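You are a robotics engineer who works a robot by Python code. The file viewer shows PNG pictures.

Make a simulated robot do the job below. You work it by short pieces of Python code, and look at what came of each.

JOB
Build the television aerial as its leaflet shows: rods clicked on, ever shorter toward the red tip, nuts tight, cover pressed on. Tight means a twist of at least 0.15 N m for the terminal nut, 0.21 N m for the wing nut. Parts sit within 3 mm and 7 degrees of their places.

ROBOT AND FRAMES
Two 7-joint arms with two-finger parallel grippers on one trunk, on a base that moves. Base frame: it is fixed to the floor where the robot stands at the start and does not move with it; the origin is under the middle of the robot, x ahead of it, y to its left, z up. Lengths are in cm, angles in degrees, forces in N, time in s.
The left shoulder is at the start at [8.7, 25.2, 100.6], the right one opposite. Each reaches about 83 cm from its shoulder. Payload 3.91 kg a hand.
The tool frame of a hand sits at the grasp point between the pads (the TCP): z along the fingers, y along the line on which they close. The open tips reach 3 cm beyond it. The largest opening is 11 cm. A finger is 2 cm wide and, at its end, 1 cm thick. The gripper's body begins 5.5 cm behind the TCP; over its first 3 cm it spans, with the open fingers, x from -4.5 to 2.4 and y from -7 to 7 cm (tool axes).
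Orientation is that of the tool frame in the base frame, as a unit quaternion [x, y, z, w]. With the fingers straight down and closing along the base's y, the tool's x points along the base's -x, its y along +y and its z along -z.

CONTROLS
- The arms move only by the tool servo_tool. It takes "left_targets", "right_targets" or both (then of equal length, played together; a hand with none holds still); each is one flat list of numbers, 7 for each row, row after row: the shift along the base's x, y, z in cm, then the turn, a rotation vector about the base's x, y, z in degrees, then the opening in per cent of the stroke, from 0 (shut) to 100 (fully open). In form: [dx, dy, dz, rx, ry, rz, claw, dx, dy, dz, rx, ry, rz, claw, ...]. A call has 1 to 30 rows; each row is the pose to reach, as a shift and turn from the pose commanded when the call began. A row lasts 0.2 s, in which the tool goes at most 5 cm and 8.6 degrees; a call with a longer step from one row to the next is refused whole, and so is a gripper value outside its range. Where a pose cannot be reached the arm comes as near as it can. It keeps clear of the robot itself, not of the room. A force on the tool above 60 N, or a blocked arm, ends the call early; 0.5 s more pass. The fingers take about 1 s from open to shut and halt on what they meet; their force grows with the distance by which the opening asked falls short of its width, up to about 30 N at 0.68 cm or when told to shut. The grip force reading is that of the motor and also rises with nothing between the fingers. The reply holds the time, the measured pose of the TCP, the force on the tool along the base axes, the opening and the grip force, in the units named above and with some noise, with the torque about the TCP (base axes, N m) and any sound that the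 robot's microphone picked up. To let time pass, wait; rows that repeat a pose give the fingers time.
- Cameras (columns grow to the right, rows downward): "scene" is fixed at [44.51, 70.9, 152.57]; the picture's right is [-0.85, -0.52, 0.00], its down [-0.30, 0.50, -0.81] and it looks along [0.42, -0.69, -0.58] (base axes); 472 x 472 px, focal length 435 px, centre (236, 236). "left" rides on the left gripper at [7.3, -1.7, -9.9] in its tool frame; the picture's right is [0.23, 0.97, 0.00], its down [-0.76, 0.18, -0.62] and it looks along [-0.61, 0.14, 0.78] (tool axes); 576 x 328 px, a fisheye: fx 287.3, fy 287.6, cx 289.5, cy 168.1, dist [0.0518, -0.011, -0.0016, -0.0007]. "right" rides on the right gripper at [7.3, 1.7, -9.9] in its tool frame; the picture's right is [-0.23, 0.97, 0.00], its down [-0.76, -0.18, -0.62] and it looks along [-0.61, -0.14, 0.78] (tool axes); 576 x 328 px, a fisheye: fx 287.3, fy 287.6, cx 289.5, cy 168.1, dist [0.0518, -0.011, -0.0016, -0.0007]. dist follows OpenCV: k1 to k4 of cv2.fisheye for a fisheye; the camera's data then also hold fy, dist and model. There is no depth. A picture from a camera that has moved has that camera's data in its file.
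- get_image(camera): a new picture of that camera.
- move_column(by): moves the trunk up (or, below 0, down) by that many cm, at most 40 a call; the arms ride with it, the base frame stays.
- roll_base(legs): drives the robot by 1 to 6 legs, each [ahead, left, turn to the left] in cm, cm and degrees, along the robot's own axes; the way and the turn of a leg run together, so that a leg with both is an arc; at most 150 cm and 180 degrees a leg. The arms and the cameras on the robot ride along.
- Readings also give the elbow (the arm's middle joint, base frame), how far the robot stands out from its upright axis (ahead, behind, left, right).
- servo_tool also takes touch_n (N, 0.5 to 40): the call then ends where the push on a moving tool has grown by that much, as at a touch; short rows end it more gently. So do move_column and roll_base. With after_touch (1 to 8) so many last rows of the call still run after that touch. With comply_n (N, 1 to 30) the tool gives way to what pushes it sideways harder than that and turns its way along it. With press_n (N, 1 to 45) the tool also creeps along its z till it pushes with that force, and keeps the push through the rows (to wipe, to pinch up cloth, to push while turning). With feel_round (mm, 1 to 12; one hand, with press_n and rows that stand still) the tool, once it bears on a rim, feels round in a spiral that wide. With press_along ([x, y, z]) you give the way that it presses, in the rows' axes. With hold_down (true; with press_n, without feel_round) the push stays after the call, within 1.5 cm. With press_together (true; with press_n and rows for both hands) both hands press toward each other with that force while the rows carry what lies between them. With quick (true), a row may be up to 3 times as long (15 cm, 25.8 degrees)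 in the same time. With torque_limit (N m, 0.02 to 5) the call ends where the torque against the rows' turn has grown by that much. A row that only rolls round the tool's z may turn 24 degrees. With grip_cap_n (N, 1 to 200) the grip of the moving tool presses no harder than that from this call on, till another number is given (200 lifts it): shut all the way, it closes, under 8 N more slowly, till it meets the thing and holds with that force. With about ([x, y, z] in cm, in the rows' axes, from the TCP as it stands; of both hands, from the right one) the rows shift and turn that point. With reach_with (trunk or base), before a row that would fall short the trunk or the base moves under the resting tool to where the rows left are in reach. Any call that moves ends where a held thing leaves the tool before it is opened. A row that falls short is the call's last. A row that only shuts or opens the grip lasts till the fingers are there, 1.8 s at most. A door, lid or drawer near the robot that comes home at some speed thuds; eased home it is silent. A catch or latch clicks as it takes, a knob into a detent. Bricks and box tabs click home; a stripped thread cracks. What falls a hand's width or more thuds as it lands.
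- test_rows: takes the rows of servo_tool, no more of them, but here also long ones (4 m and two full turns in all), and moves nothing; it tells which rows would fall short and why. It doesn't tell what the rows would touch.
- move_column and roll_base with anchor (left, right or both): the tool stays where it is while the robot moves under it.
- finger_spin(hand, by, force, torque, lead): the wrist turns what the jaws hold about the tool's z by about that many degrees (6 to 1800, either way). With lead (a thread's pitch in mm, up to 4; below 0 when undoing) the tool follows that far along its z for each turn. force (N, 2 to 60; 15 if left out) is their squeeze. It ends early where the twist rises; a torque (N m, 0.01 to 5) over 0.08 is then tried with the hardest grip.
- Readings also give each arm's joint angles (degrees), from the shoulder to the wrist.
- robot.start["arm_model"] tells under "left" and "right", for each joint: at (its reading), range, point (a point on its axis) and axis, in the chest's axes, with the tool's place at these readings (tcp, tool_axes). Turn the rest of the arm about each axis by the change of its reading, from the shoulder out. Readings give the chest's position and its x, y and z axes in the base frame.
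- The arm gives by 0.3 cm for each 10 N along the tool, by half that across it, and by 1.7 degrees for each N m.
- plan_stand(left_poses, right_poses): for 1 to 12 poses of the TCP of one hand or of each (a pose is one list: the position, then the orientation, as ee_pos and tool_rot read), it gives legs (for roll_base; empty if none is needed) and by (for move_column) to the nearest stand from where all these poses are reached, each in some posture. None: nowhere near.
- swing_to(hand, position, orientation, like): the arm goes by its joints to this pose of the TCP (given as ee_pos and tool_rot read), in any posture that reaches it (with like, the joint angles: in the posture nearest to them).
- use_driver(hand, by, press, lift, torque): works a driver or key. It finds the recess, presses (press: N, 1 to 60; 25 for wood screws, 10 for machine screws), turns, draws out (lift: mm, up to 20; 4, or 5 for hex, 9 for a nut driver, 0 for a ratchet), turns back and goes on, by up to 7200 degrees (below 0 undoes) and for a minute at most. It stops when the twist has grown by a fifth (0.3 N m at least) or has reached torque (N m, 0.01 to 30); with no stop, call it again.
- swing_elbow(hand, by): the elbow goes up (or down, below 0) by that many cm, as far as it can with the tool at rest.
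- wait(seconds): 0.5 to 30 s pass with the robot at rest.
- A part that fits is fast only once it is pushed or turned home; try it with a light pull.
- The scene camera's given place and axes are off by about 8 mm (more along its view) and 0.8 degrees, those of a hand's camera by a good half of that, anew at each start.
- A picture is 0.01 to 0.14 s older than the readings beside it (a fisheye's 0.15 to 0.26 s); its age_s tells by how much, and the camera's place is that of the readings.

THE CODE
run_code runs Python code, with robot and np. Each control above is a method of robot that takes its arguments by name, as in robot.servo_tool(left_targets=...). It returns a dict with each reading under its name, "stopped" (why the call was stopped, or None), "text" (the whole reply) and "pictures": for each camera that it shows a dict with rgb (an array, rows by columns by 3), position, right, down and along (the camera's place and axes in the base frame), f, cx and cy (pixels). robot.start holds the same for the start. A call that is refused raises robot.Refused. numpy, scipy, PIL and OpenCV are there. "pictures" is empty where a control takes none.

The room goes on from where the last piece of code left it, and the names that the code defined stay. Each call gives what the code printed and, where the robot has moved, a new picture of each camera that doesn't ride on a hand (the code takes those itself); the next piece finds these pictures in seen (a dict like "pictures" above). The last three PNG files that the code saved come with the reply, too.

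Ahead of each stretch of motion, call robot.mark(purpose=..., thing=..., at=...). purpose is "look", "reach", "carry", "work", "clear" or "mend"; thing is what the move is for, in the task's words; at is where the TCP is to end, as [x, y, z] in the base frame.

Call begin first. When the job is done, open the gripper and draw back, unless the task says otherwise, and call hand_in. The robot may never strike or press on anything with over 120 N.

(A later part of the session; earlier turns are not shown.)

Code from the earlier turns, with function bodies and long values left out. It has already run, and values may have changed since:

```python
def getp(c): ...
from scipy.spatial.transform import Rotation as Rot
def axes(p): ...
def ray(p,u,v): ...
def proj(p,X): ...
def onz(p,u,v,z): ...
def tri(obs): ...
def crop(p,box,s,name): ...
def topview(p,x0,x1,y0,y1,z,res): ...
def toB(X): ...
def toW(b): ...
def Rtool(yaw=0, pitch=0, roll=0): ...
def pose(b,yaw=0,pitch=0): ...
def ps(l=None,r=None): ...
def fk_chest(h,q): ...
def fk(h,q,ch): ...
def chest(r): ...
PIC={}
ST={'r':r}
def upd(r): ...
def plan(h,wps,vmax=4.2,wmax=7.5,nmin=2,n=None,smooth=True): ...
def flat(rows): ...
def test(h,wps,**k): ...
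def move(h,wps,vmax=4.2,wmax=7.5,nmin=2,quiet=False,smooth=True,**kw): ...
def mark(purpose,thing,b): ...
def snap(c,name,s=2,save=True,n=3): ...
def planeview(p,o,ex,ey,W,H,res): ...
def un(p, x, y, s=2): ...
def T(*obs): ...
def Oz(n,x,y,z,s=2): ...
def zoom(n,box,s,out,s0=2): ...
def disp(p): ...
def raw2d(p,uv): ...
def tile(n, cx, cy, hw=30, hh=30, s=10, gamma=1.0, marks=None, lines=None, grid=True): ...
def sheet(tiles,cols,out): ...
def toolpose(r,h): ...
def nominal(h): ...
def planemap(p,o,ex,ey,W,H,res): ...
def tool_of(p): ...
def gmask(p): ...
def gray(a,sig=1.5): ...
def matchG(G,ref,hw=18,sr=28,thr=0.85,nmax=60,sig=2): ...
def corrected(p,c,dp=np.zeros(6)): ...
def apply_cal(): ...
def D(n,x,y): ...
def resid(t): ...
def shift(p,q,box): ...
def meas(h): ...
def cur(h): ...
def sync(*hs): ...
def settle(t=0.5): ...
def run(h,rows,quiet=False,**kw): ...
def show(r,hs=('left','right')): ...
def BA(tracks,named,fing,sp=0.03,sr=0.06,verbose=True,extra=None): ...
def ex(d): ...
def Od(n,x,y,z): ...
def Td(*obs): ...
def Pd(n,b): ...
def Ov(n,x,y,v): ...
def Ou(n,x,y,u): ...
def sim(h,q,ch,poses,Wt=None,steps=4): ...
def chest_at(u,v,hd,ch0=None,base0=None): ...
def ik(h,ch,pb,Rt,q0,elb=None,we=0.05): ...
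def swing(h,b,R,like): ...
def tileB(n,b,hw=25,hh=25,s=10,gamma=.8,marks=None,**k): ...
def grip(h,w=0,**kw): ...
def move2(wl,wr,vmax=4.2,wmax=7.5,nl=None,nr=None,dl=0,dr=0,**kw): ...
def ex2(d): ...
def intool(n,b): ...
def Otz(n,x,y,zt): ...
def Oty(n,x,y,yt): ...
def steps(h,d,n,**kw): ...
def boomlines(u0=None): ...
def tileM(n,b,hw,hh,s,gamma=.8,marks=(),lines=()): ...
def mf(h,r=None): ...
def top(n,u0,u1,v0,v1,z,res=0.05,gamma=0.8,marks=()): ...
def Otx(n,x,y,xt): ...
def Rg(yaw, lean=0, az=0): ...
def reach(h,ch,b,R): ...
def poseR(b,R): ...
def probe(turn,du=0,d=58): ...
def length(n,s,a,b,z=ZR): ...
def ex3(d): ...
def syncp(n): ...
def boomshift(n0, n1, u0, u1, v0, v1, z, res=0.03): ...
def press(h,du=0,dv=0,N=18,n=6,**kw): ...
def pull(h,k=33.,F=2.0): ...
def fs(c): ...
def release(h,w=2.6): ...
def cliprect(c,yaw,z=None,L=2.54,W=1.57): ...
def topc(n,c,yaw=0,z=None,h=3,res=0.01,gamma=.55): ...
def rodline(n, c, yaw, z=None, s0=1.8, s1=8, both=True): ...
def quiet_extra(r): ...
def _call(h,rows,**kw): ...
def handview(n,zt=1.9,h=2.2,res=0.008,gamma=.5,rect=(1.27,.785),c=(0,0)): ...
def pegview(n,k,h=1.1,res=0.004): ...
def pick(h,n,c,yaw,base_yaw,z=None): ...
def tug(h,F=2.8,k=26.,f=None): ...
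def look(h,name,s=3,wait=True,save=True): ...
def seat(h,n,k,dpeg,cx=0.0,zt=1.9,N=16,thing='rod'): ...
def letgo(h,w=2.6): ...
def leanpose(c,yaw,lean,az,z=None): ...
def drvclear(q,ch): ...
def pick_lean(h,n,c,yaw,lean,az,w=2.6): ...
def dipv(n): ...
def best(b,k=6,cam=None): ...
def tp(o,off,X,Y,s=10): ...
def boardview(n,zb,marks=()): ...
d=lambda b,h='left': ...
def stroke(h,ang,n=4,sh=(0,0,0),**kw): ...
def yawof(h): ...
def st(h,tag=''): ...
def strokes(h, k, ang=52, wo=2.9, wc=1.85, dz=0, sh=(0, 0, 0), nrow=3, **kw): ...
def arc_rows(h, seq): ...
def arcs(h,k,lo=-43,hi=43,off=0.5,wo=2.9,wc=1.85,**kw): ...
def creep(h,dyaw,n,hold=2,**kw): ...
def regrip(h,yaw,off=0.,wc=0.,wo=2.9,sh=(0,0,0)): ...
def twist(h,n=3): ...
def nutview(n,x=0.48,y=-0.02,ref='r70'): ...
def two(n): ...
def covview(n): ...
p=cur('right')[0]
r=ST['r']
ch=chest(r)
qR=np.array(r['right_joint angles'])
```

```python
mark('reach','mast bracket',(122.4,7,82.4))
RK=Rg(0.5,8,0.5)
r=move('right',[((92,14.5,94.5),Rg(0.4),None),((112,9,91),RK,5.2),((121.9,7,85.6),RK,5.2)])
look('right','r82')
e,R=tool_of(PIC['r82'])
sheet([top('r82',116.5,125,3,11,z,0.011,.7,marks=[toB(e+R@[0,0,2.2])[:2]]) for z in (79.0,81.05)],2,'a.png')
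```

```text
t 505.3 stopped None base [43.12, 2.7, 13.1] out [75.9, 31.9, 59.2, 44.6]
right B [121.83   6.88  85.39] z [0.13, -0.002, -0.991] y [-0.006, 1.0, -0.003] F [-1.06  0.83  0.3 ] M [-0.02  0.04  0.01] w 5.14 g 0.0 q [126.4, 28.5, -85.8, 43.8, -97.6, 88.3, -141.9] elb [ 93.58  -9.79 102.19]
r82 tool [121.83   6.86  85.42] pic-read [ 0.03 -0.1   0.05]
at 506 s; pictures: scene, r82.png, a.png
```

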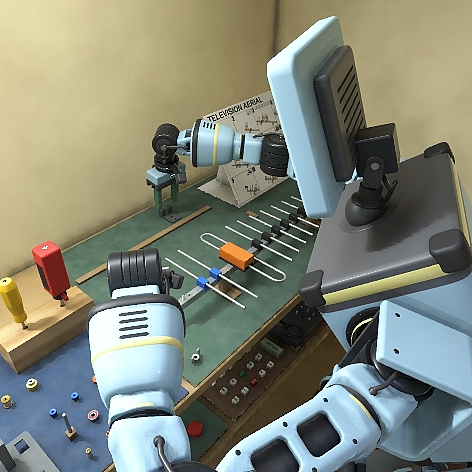

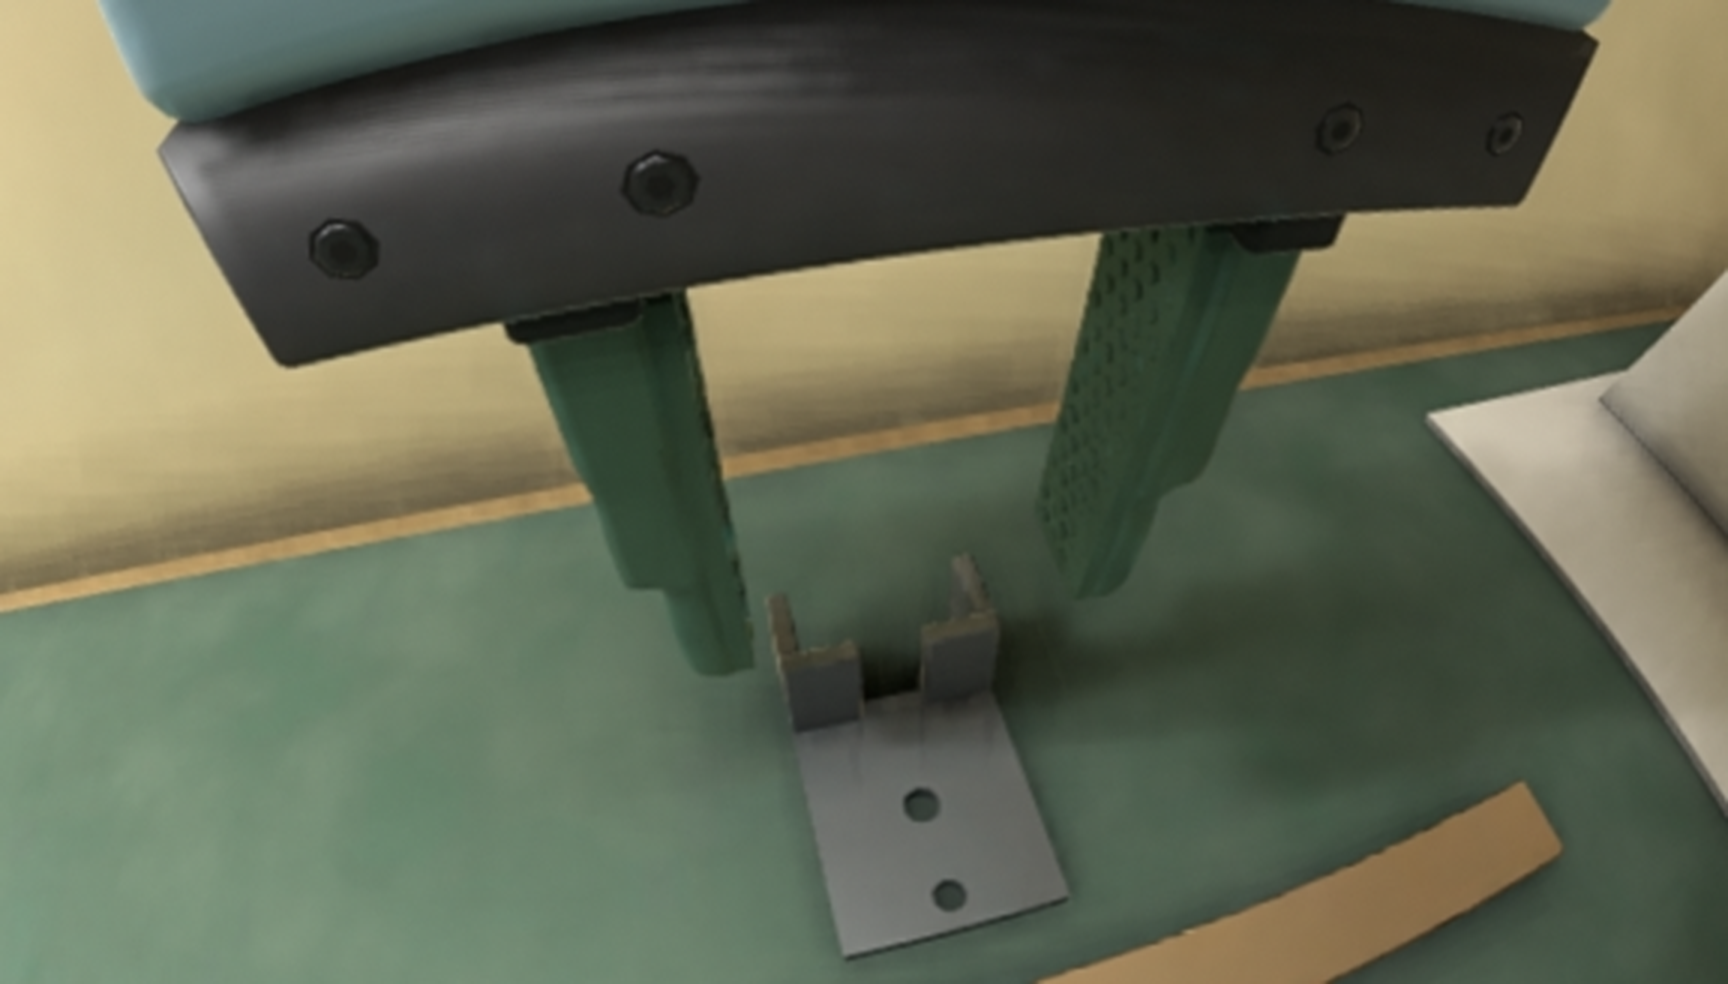

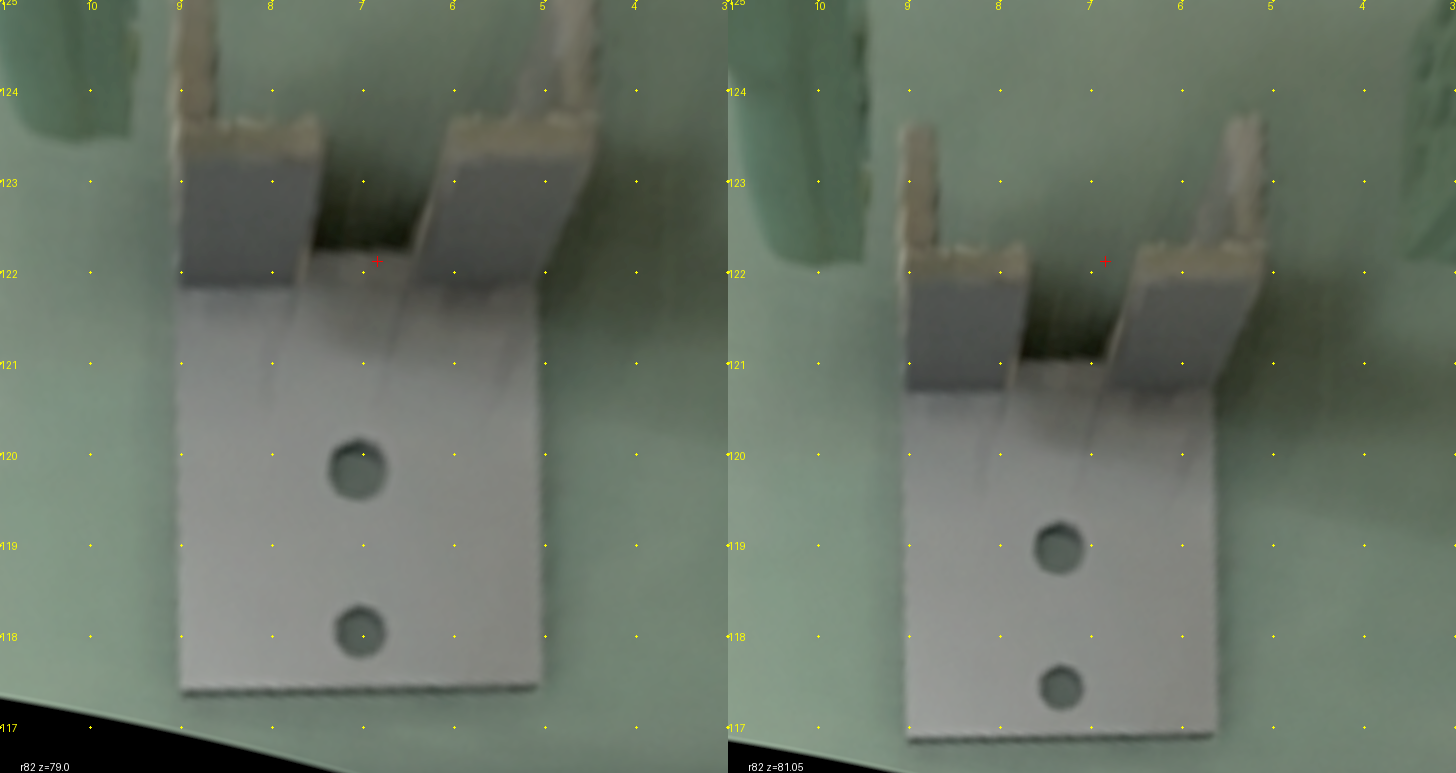

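```python
p=cur('right')[0]
r=move('right',[(p+[0.42,0.18,-3.1],None,4.8)],vmax=1.3,touch_n=4)
r=grip('right');show(r,('right',))
look('right','r83')
e,R=tool_of(PIC['r83'])
top('r83',116.5,125,3,11,79.0,0.01,.7).save('a.png')
```

```text
t 507.7 stopped None base [43.12, 2.7, 13.1] out [76.2, 31.9, 59.2, 44.0]
right B [122.09   7.11  82.3 ] z [0.13, -0.002, -0.991] y [-0.004, 1.0, -0.003] F [ 0.45 -0.23 -0.3 ] M [ 0.   -0.01 -0.03] w 4.8 g 0.2 q [123.7, 27.5, -86.1, 41.9, -98.1, 85.3, -142.5] elb [ 93.64  -9.48 100.74]
t 508.7 stopped None base [43.12, 2.7, 13.1] out [76.2, 31.9, 59.2, 44.2]
right B [122.05   7.12  82.31] z [0.132, -0.0, -0.991] y [-0.006, 1.0, -0.001] F [-0.46  0.32 -1.  ] M [-0.05  0.01 -0.03] w 3.94 g 29.5 q [123.6, 27.8, -86.1, 42.5, -98.1, 85.2, -142.3] elb [ 93.48  -9.24 100.68]
r83 tool [122.08   7.1   82.31] pic-read [ 0.05 -0.04 -0.03]
at 509 s; pictures: scene, r83.png, a.png
```

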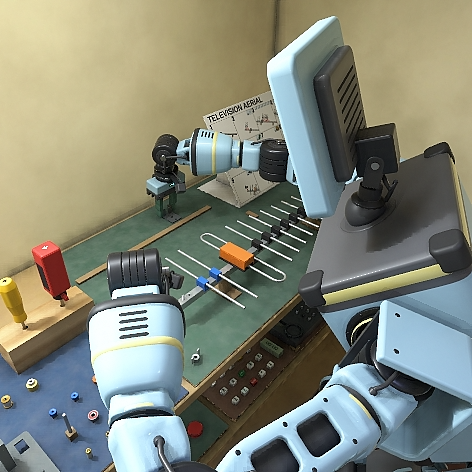

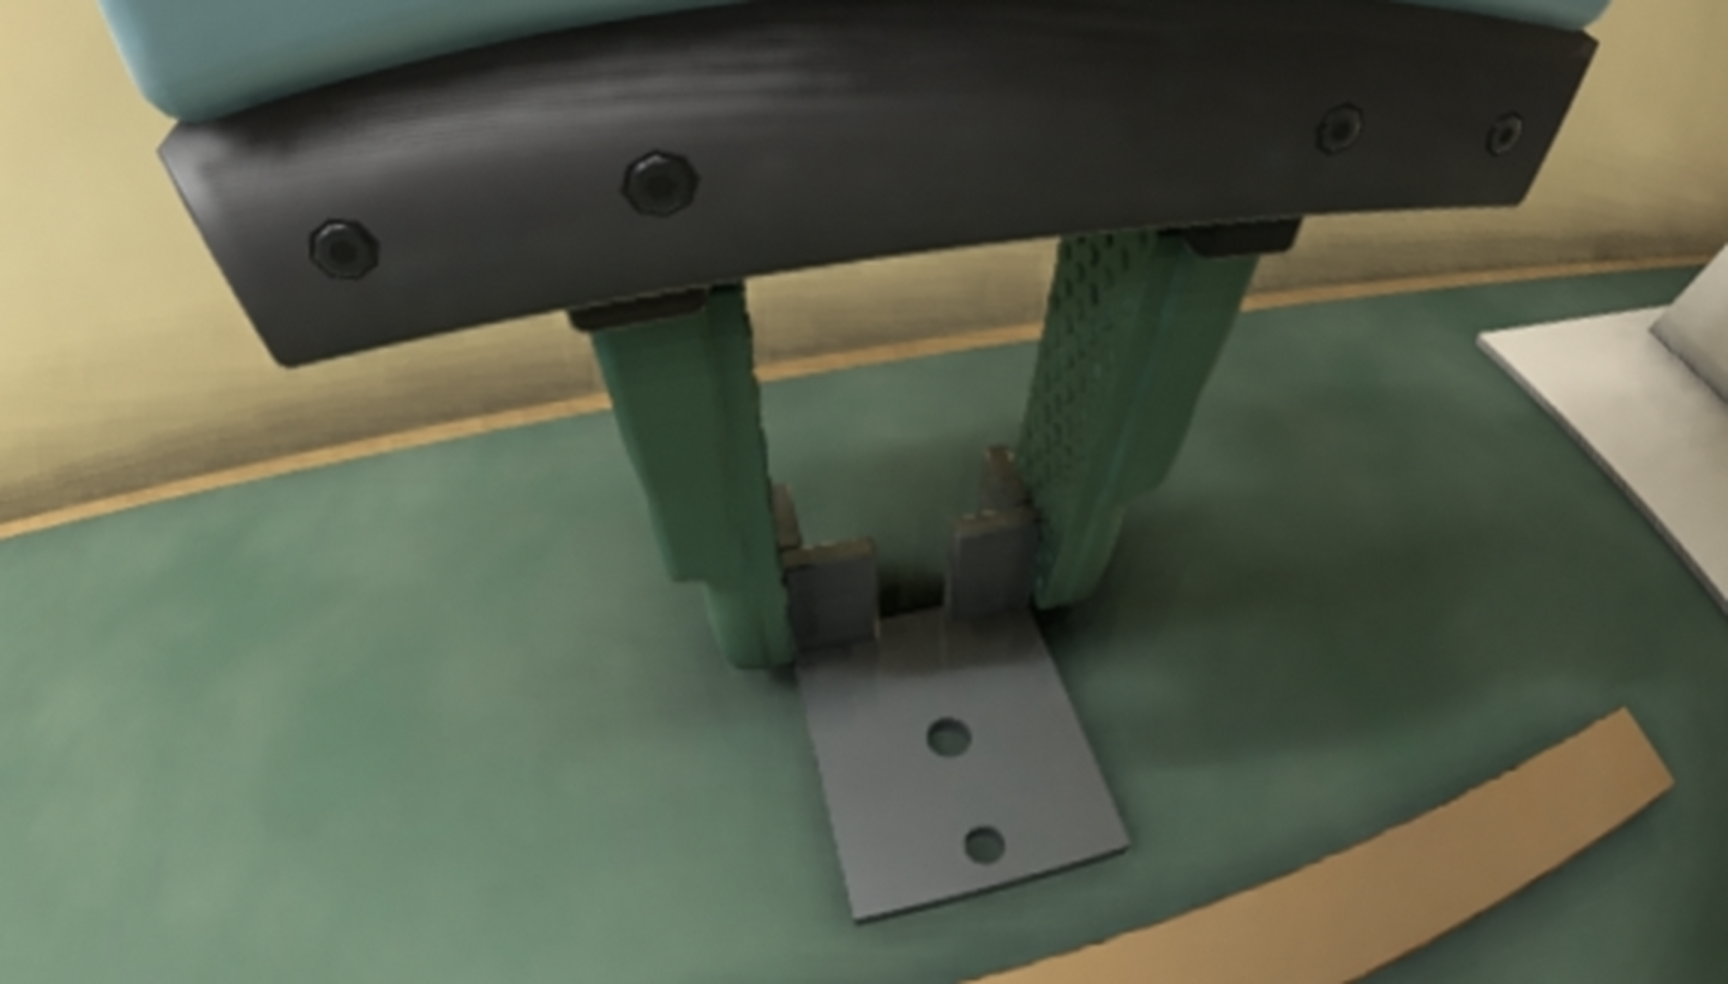

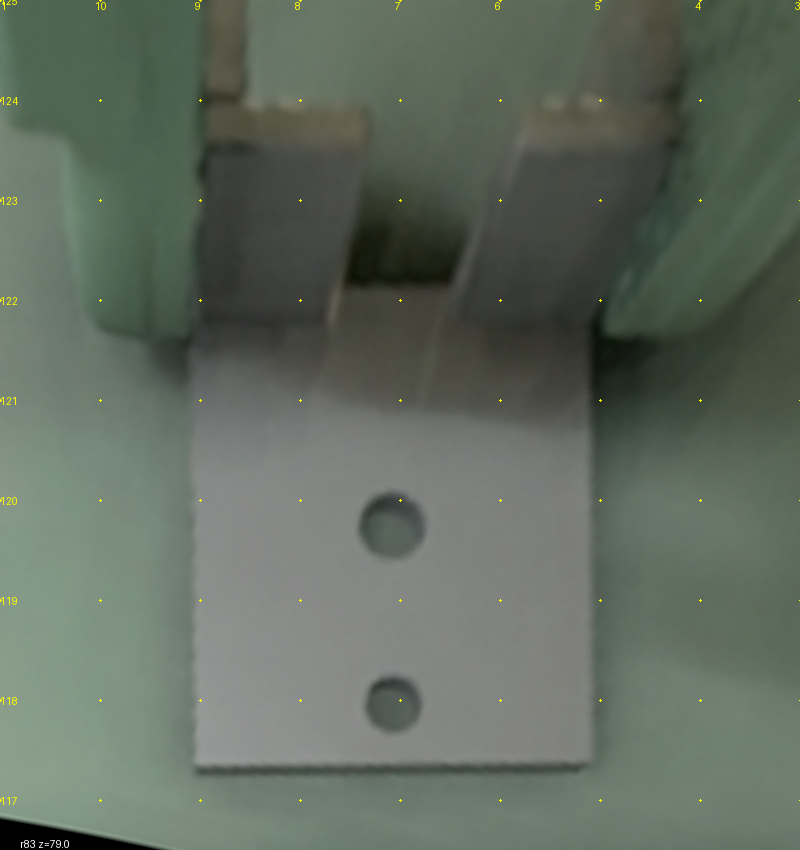

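```python
mark('carry','mast bracket',(85.6,36.05,88.9))
e,R=tool_of(PIC['r83']);HB=[R.T@(toW(b)-e) for b in[(119.75,7.08,79.0),(117.97,7.07,79.0)]];print(HB)
p,R=cur('right');Z=lambda a:Rot.from_euler('z',a,degrees=True)*R
r=move('right',[(p+[-0.3,0,3.5],None,None),((118.5,9.5,91),Z(6),None),((102,25,95),Z(48),None),((87,35.5,94),Z(88),None),((85.6,36.05,92),Z(90.1),None),((85.6,36.05,91.0),Z(90.1),None)])
look('right','r84')
def brview(n):
    e,R=tool_of(PIC[n]);h=[toB(e+R@x) for x in HB];print('holes',h)
    sheet([top(n,82.5,89,28.5,37,z,0.01,.9,marks=[x[:2] for x in h]) for z in(h[0][2],85.3)],2,'a.png')
brview('r84')
```

```text
[array([ 2.76, -0.01,  2.96]), array([ 4.52, -0.01,  2.72])]
t 513.3 stopped None base [43.12, 2.7, 13.1] out [55.8, 31.9, 59.2, 31.8]
right B [85.55 36.17 90.89] z [-0.001, 0.136, -0.991] y [-1.0, -0.004, 0.0] F [ 0.19  0.64 -0.3 ] M [0.02 0.   0.03] w 3.94 g 29.8 q [130.1, 4.7, -81.9, 85.9, -87.5, 91.3, -165.1] elb [ 90.41   3.64 104.57]
r84 tool [85.53 36.16 90.91] pic-read [-0.08 -0.02  0.03]
holes [array([85.53, 33.83, 87.61]), array([85.54, 32.05, 87.6 ])]
at 514 s; pictures: scene, r84.png, a.png
```

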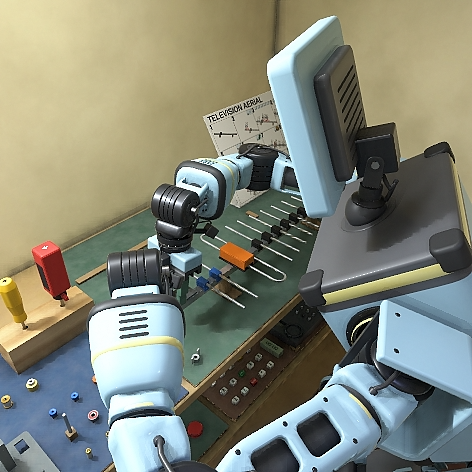

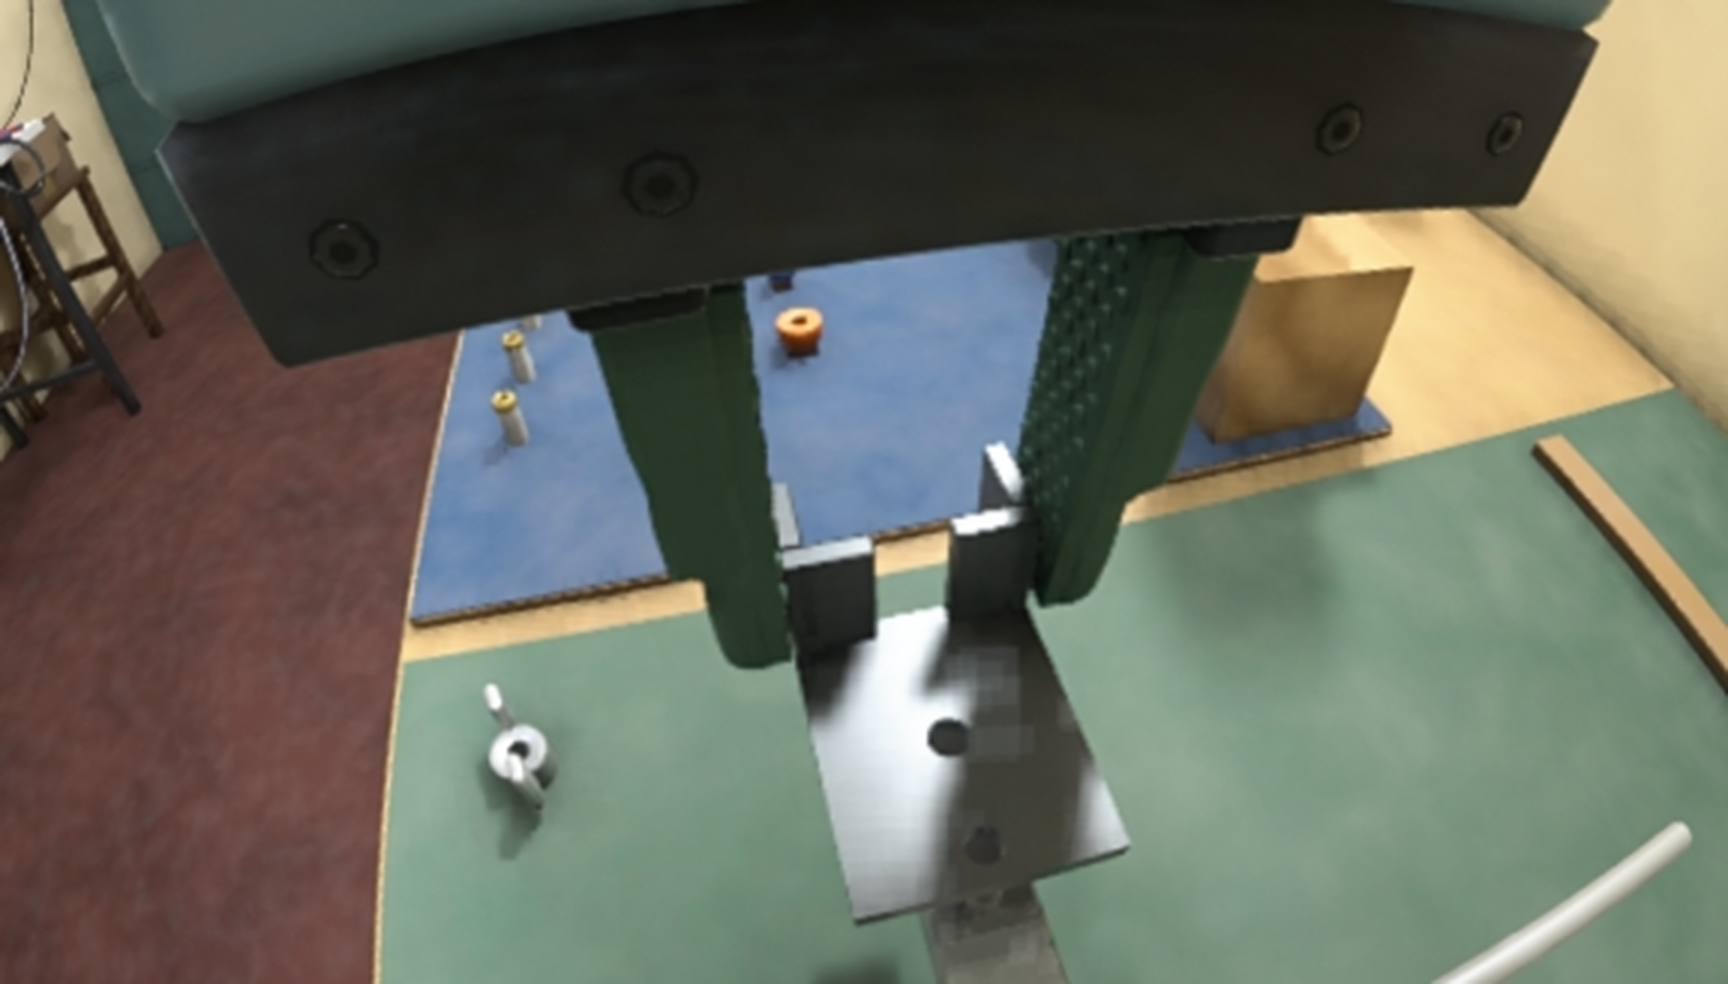

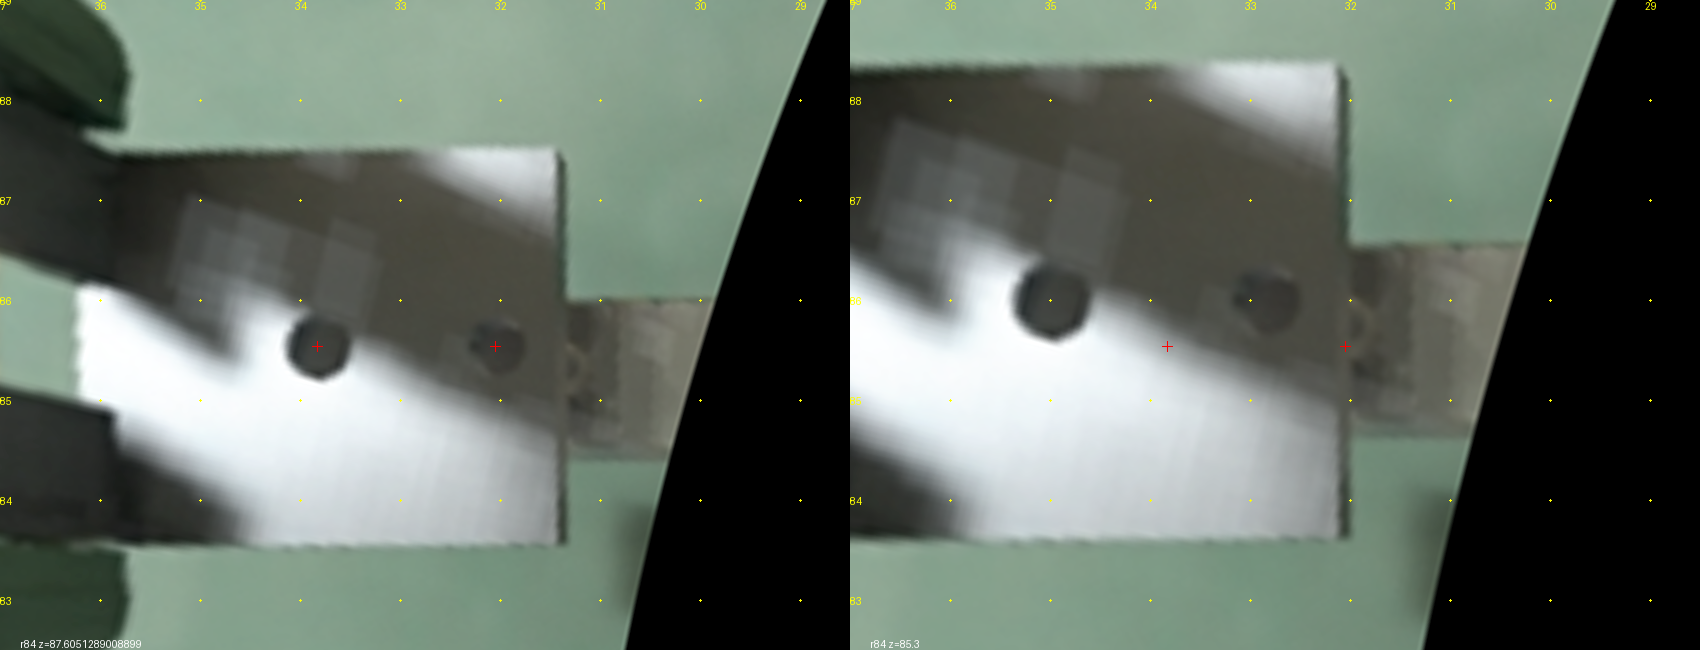

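```python
p=cur('right')[0]
r=move('right',[(p+[0.12,-0.05,-0.2],None,None),(p+[0.12,-0.05,-0.55],None,None)],vmax=0.3,touch_n=2)
look('right','r85',save=False);brview('r85')
```

```text
t 515.1 stopped None base [43.12, 2.7, 13.1] out [55.9, 31.9, 59.2, 31.9]
right B [85.63 36.03 90.43] z [-0.003, 0.136, -0.991] y [-1.0, -0.002, 0.003] F [ 0.65  0.32 -1.2 ] M [-0.01  0.02  0.01] w 3.94 g 30.0 q [129.6, 5.0, -82.1, 86.1, -87.9, 91.0, -165.2] elb [ 90.3    3.11 104.65]
r85 tool [85.69 36.04 90.38] pic-read [ 0.08  0.03 -0.1 ]
holes [array([85.69, 33.71, 87.07]), array([85.7 , 31.93, 87.07])]
at 516 s; pictures: scene, a.png
```

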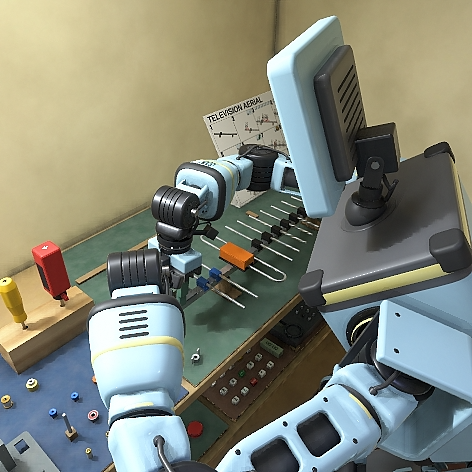

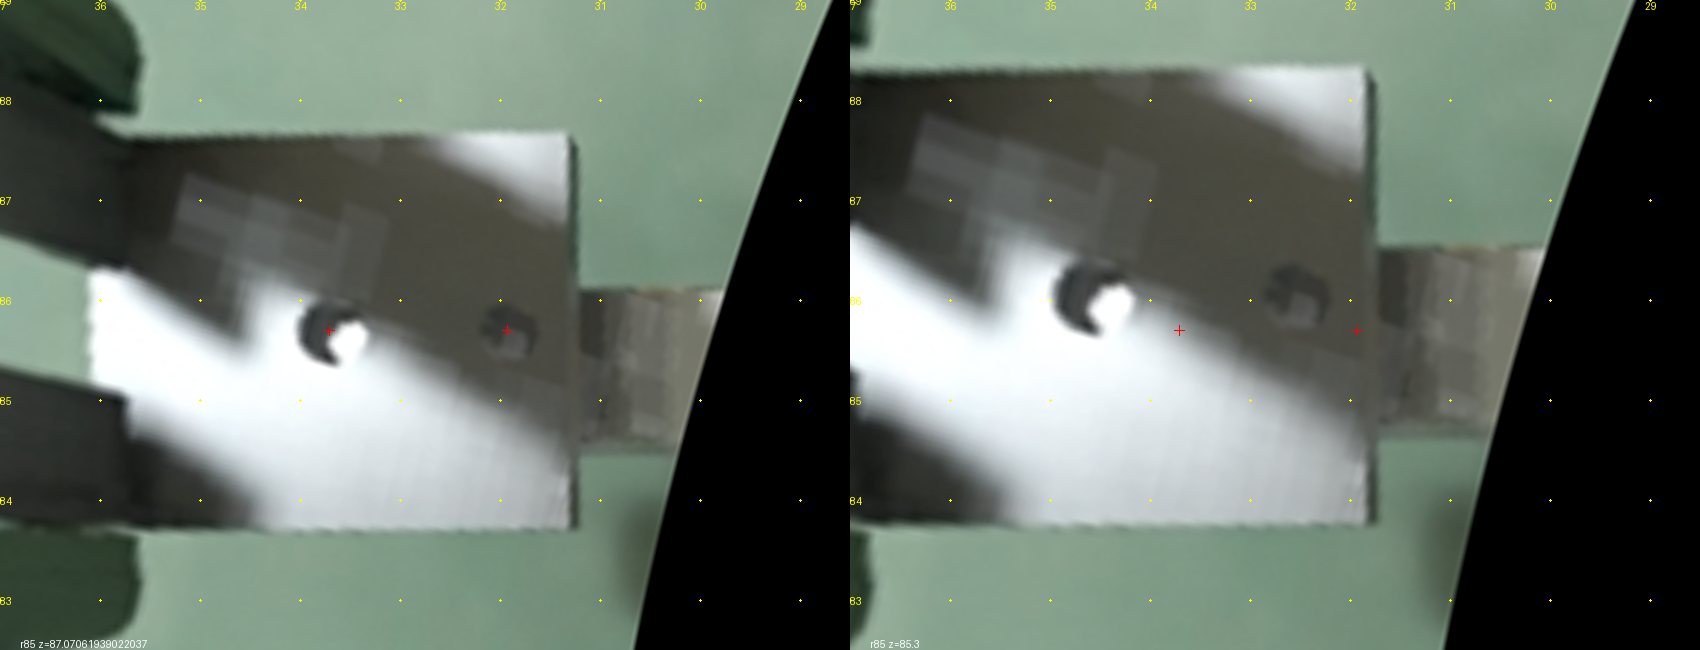

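```python
r=run('right',[d([0,0.01,-z],'right') for z in np.r_[0.17:1.9:0.17]],touch_n=3)
look('right','r86',save=True);print(mf('right'));brview('r86')
```

```text
>> ["stopped in row 9 (right hand): the force on the tool changed by as much as was asked; the commanded pose now lies on the row's line, as far along as the tool got"]
t 517.8 stopped stopped in row 9 (right hand): the force on the tool changed by as much as was asked; the commanded pose now lies on the row's line, as far along as the tool got base [43.12, 2.7, 13.1] out [55.9, 31.9, 59.2, 31.9]
right B [85.57 35.93 89.09] z [-0.002, 0.134, -0.991] y [-1.0, -0.002, 0.002] F [ 0.09 -0.49  0.7 ] M [-0.02 -0.03  0.  ] w 3.94 g 29.4 q [128.6, 5.2, -82.9, 86.6, -88.9, 90.1, -165.1] elb [ 90.56   3.24 103.97]
r86 tool [85.61 36.02 89.12] pic-read [0.08 0.19 0.05]
[0.38 0.26 0.36]
holes [array([85.63, 33.69, 85.81]), array([85.63, 31.91, 85.81])]
at 518 s; pictures: scene, r86.png, a.png
```

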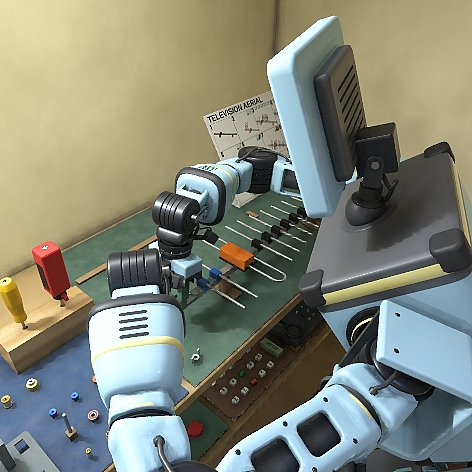

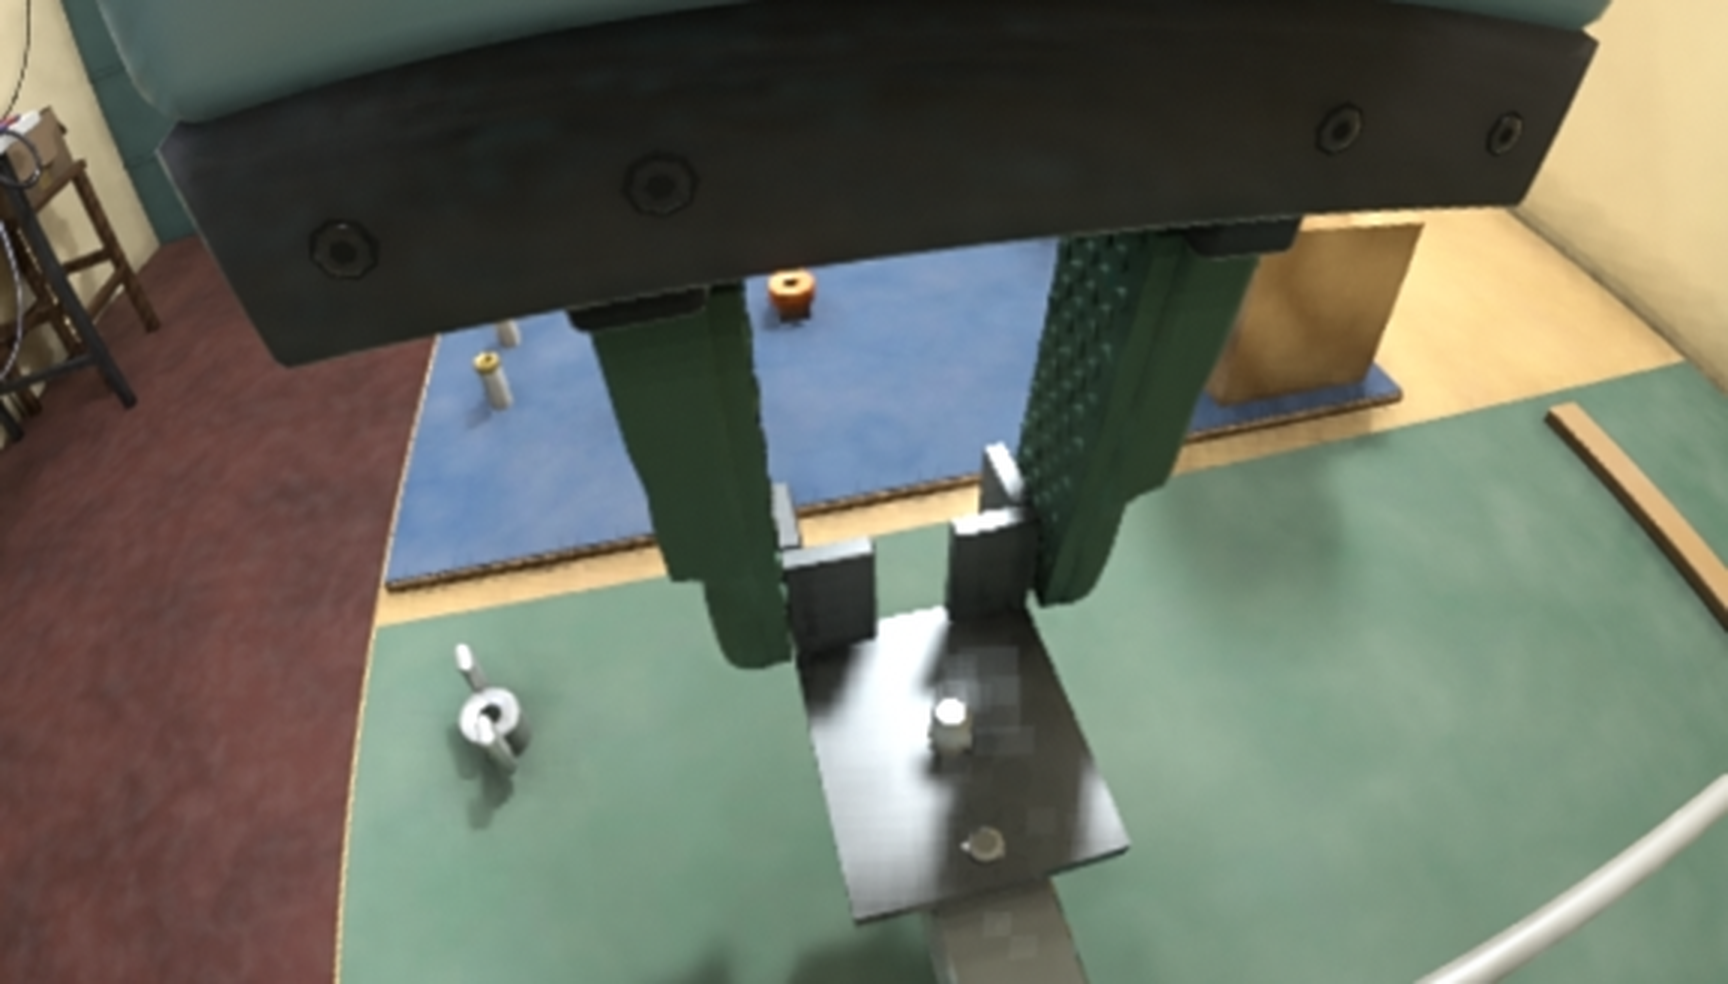

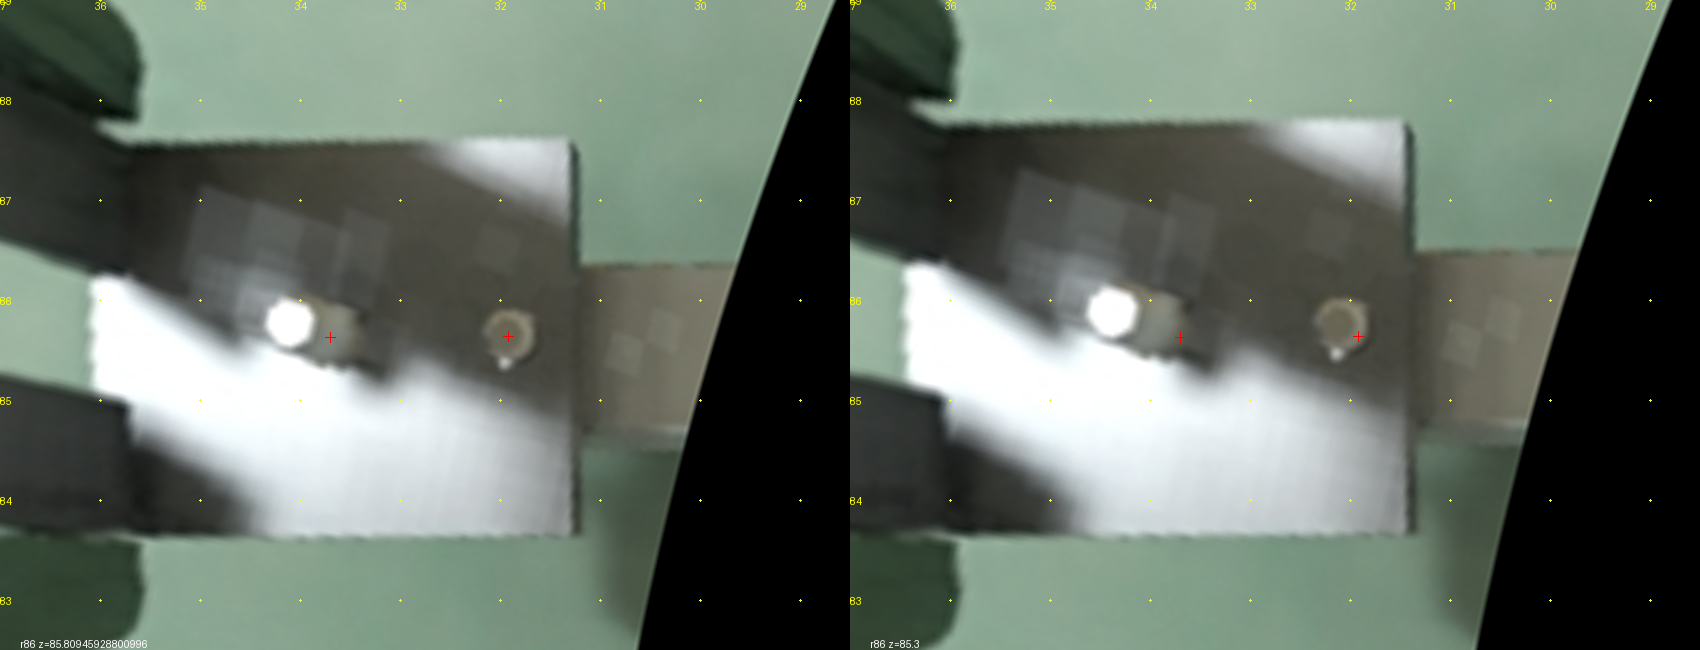

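```python
ts=[top(n,73,79,36.5,42.5,z,0.0125,1.2) for n in('r86','r84') for z in (78.7,79.7,80.7)]
sheet(ts,3,'a.png')
sheet([tileB(n,(76,39.6,79.8),26,32,14,1.2) for n in('r86','r84')],2,'b.png')
print(toB(PIC['r86']['position']))
```

```text
[83.32 27.85 97.35]
at 518 s; pictures: a.png, b.png
```

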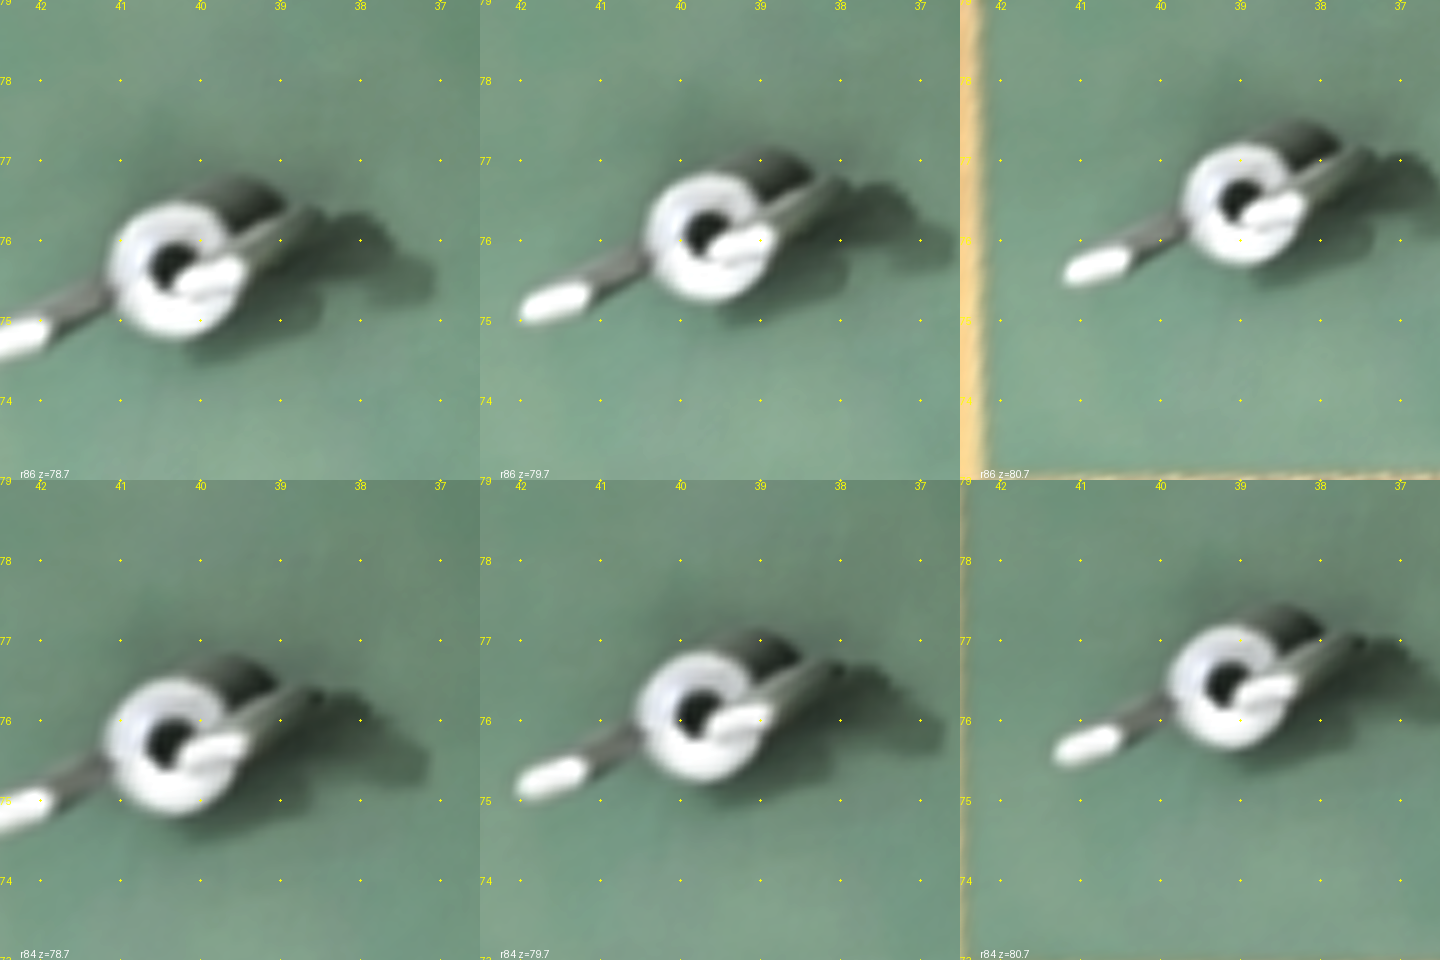

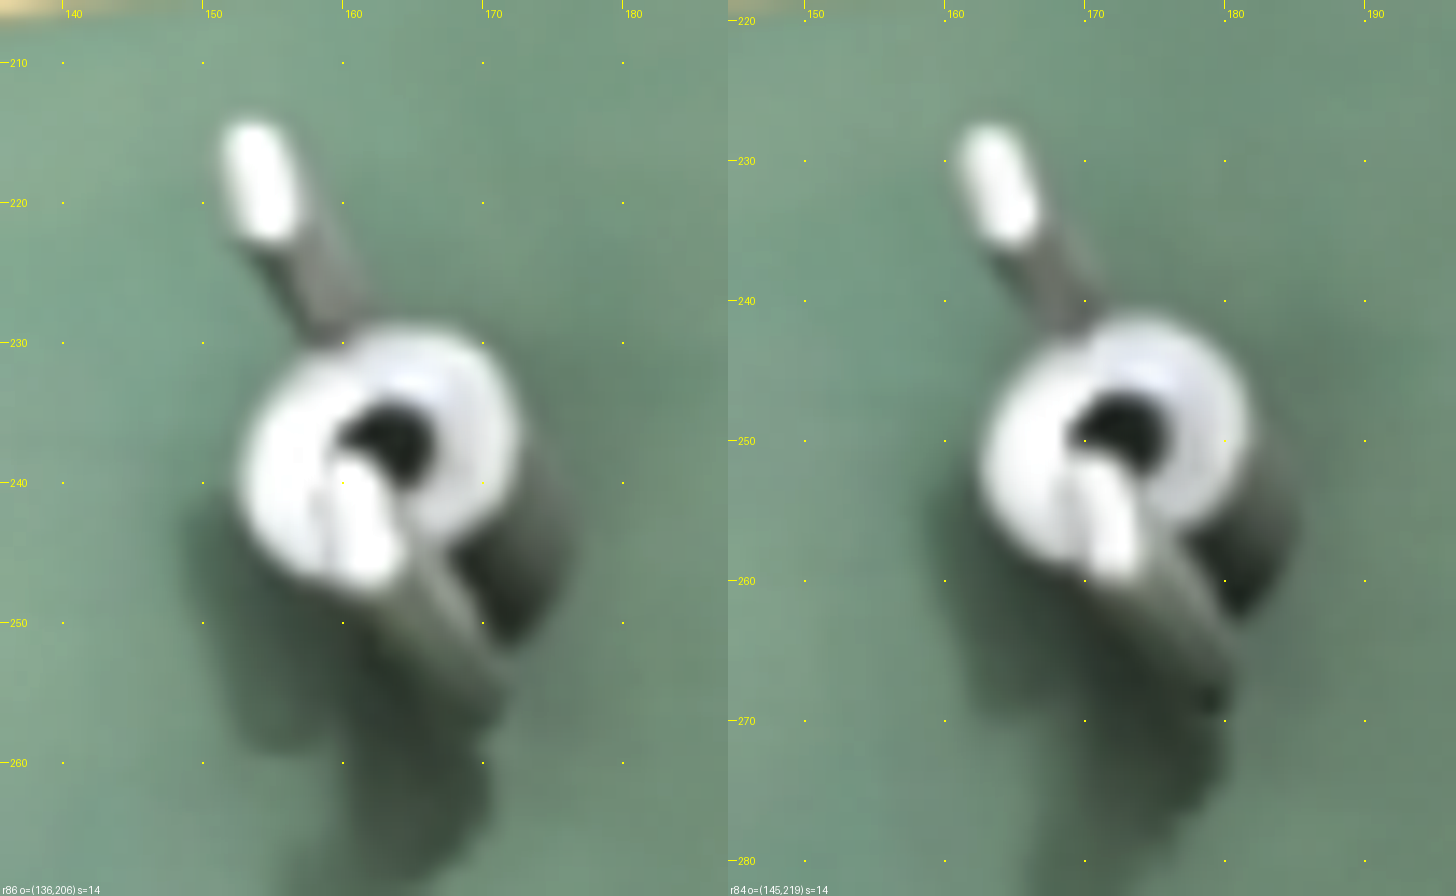

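```python
mark('clear','mast bracket',(88,4,96))
p=letgo('right',5.0);sync('right');p,R=cur('right')
r=move('right',[(p+[0,-0.2,2.6],None,None)],vmax=2.0,quiet=True)
look('right','r87',save=False)
mark('reach','wing nut',(76.03,39.67,82.85))
r=move2([((74.5,45,92),Rg(100),None),((76.03,39.8,87.5),Rg(105.5),None),((76.03,39.67,85.0),Rg(105.5),None)],
        [((85.8,33,94.5),None,None),((87,18,96),Rg(70,4,90),None),((88,4,96),Rg(55),None)],dl=6)
look('left','l88')
z=toB(tool_of(PIC['l88'])[0])[2]
sheet([handview('l88',zt=z-zz,h=2.5,res=0.008,rect=(1.0,0.16),gamma=1.1) for zz in(80.75,79.7)]+[top('r87',82.5,89,30,38.5,85.62,0.0136,.9)],3,'a.png')
```

```text
r87 tool [85.68 35.8  91.69] pic-read [ 0.05  0.03 -0.04]
>> ["left joints allow a turn about the tool's z of: [150.0, -190.0]", "right joints allow a turn about the tool's z of: [310.0, -30.0]"]
t 523.3 stopped None base [43.12, 2.71, 13.1] out [48.4, 31.9, 50.5, 58.0]
left B [75.79 39.45 84.79] z [0.006, 0.001, -1.0] y [-0.965, -0.263, -0.006] F [ 0.01 -0.61  0.2 ] M [-0.01 -0.03 -0.03] w 1.59 g 0.0 q [132.5, 39.5, -93.7, 123.0, -84.8, 87.7, -14.7] elb [ 57.76  64.48 104.8 ]
right B [87.99  4.07 96.11] z [0.003, -0.001, -1.0] y [-0.821, 0.571, -0.003] F [ 0.94 -0.75 -0.9 ] M [0.01 0.   0.02] w 5.06 g 0.0 q [134.9, 55.7, -73.6, 127.1, -70.3, 105.8, -136.8] elb [ 89.13 -25.38 105.68]
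l88 tool [75.85 39.46 84.78] pic-read [0.04 0.06 0.  ]
at 524 s; pictures: scene, l88.png, a.png
```

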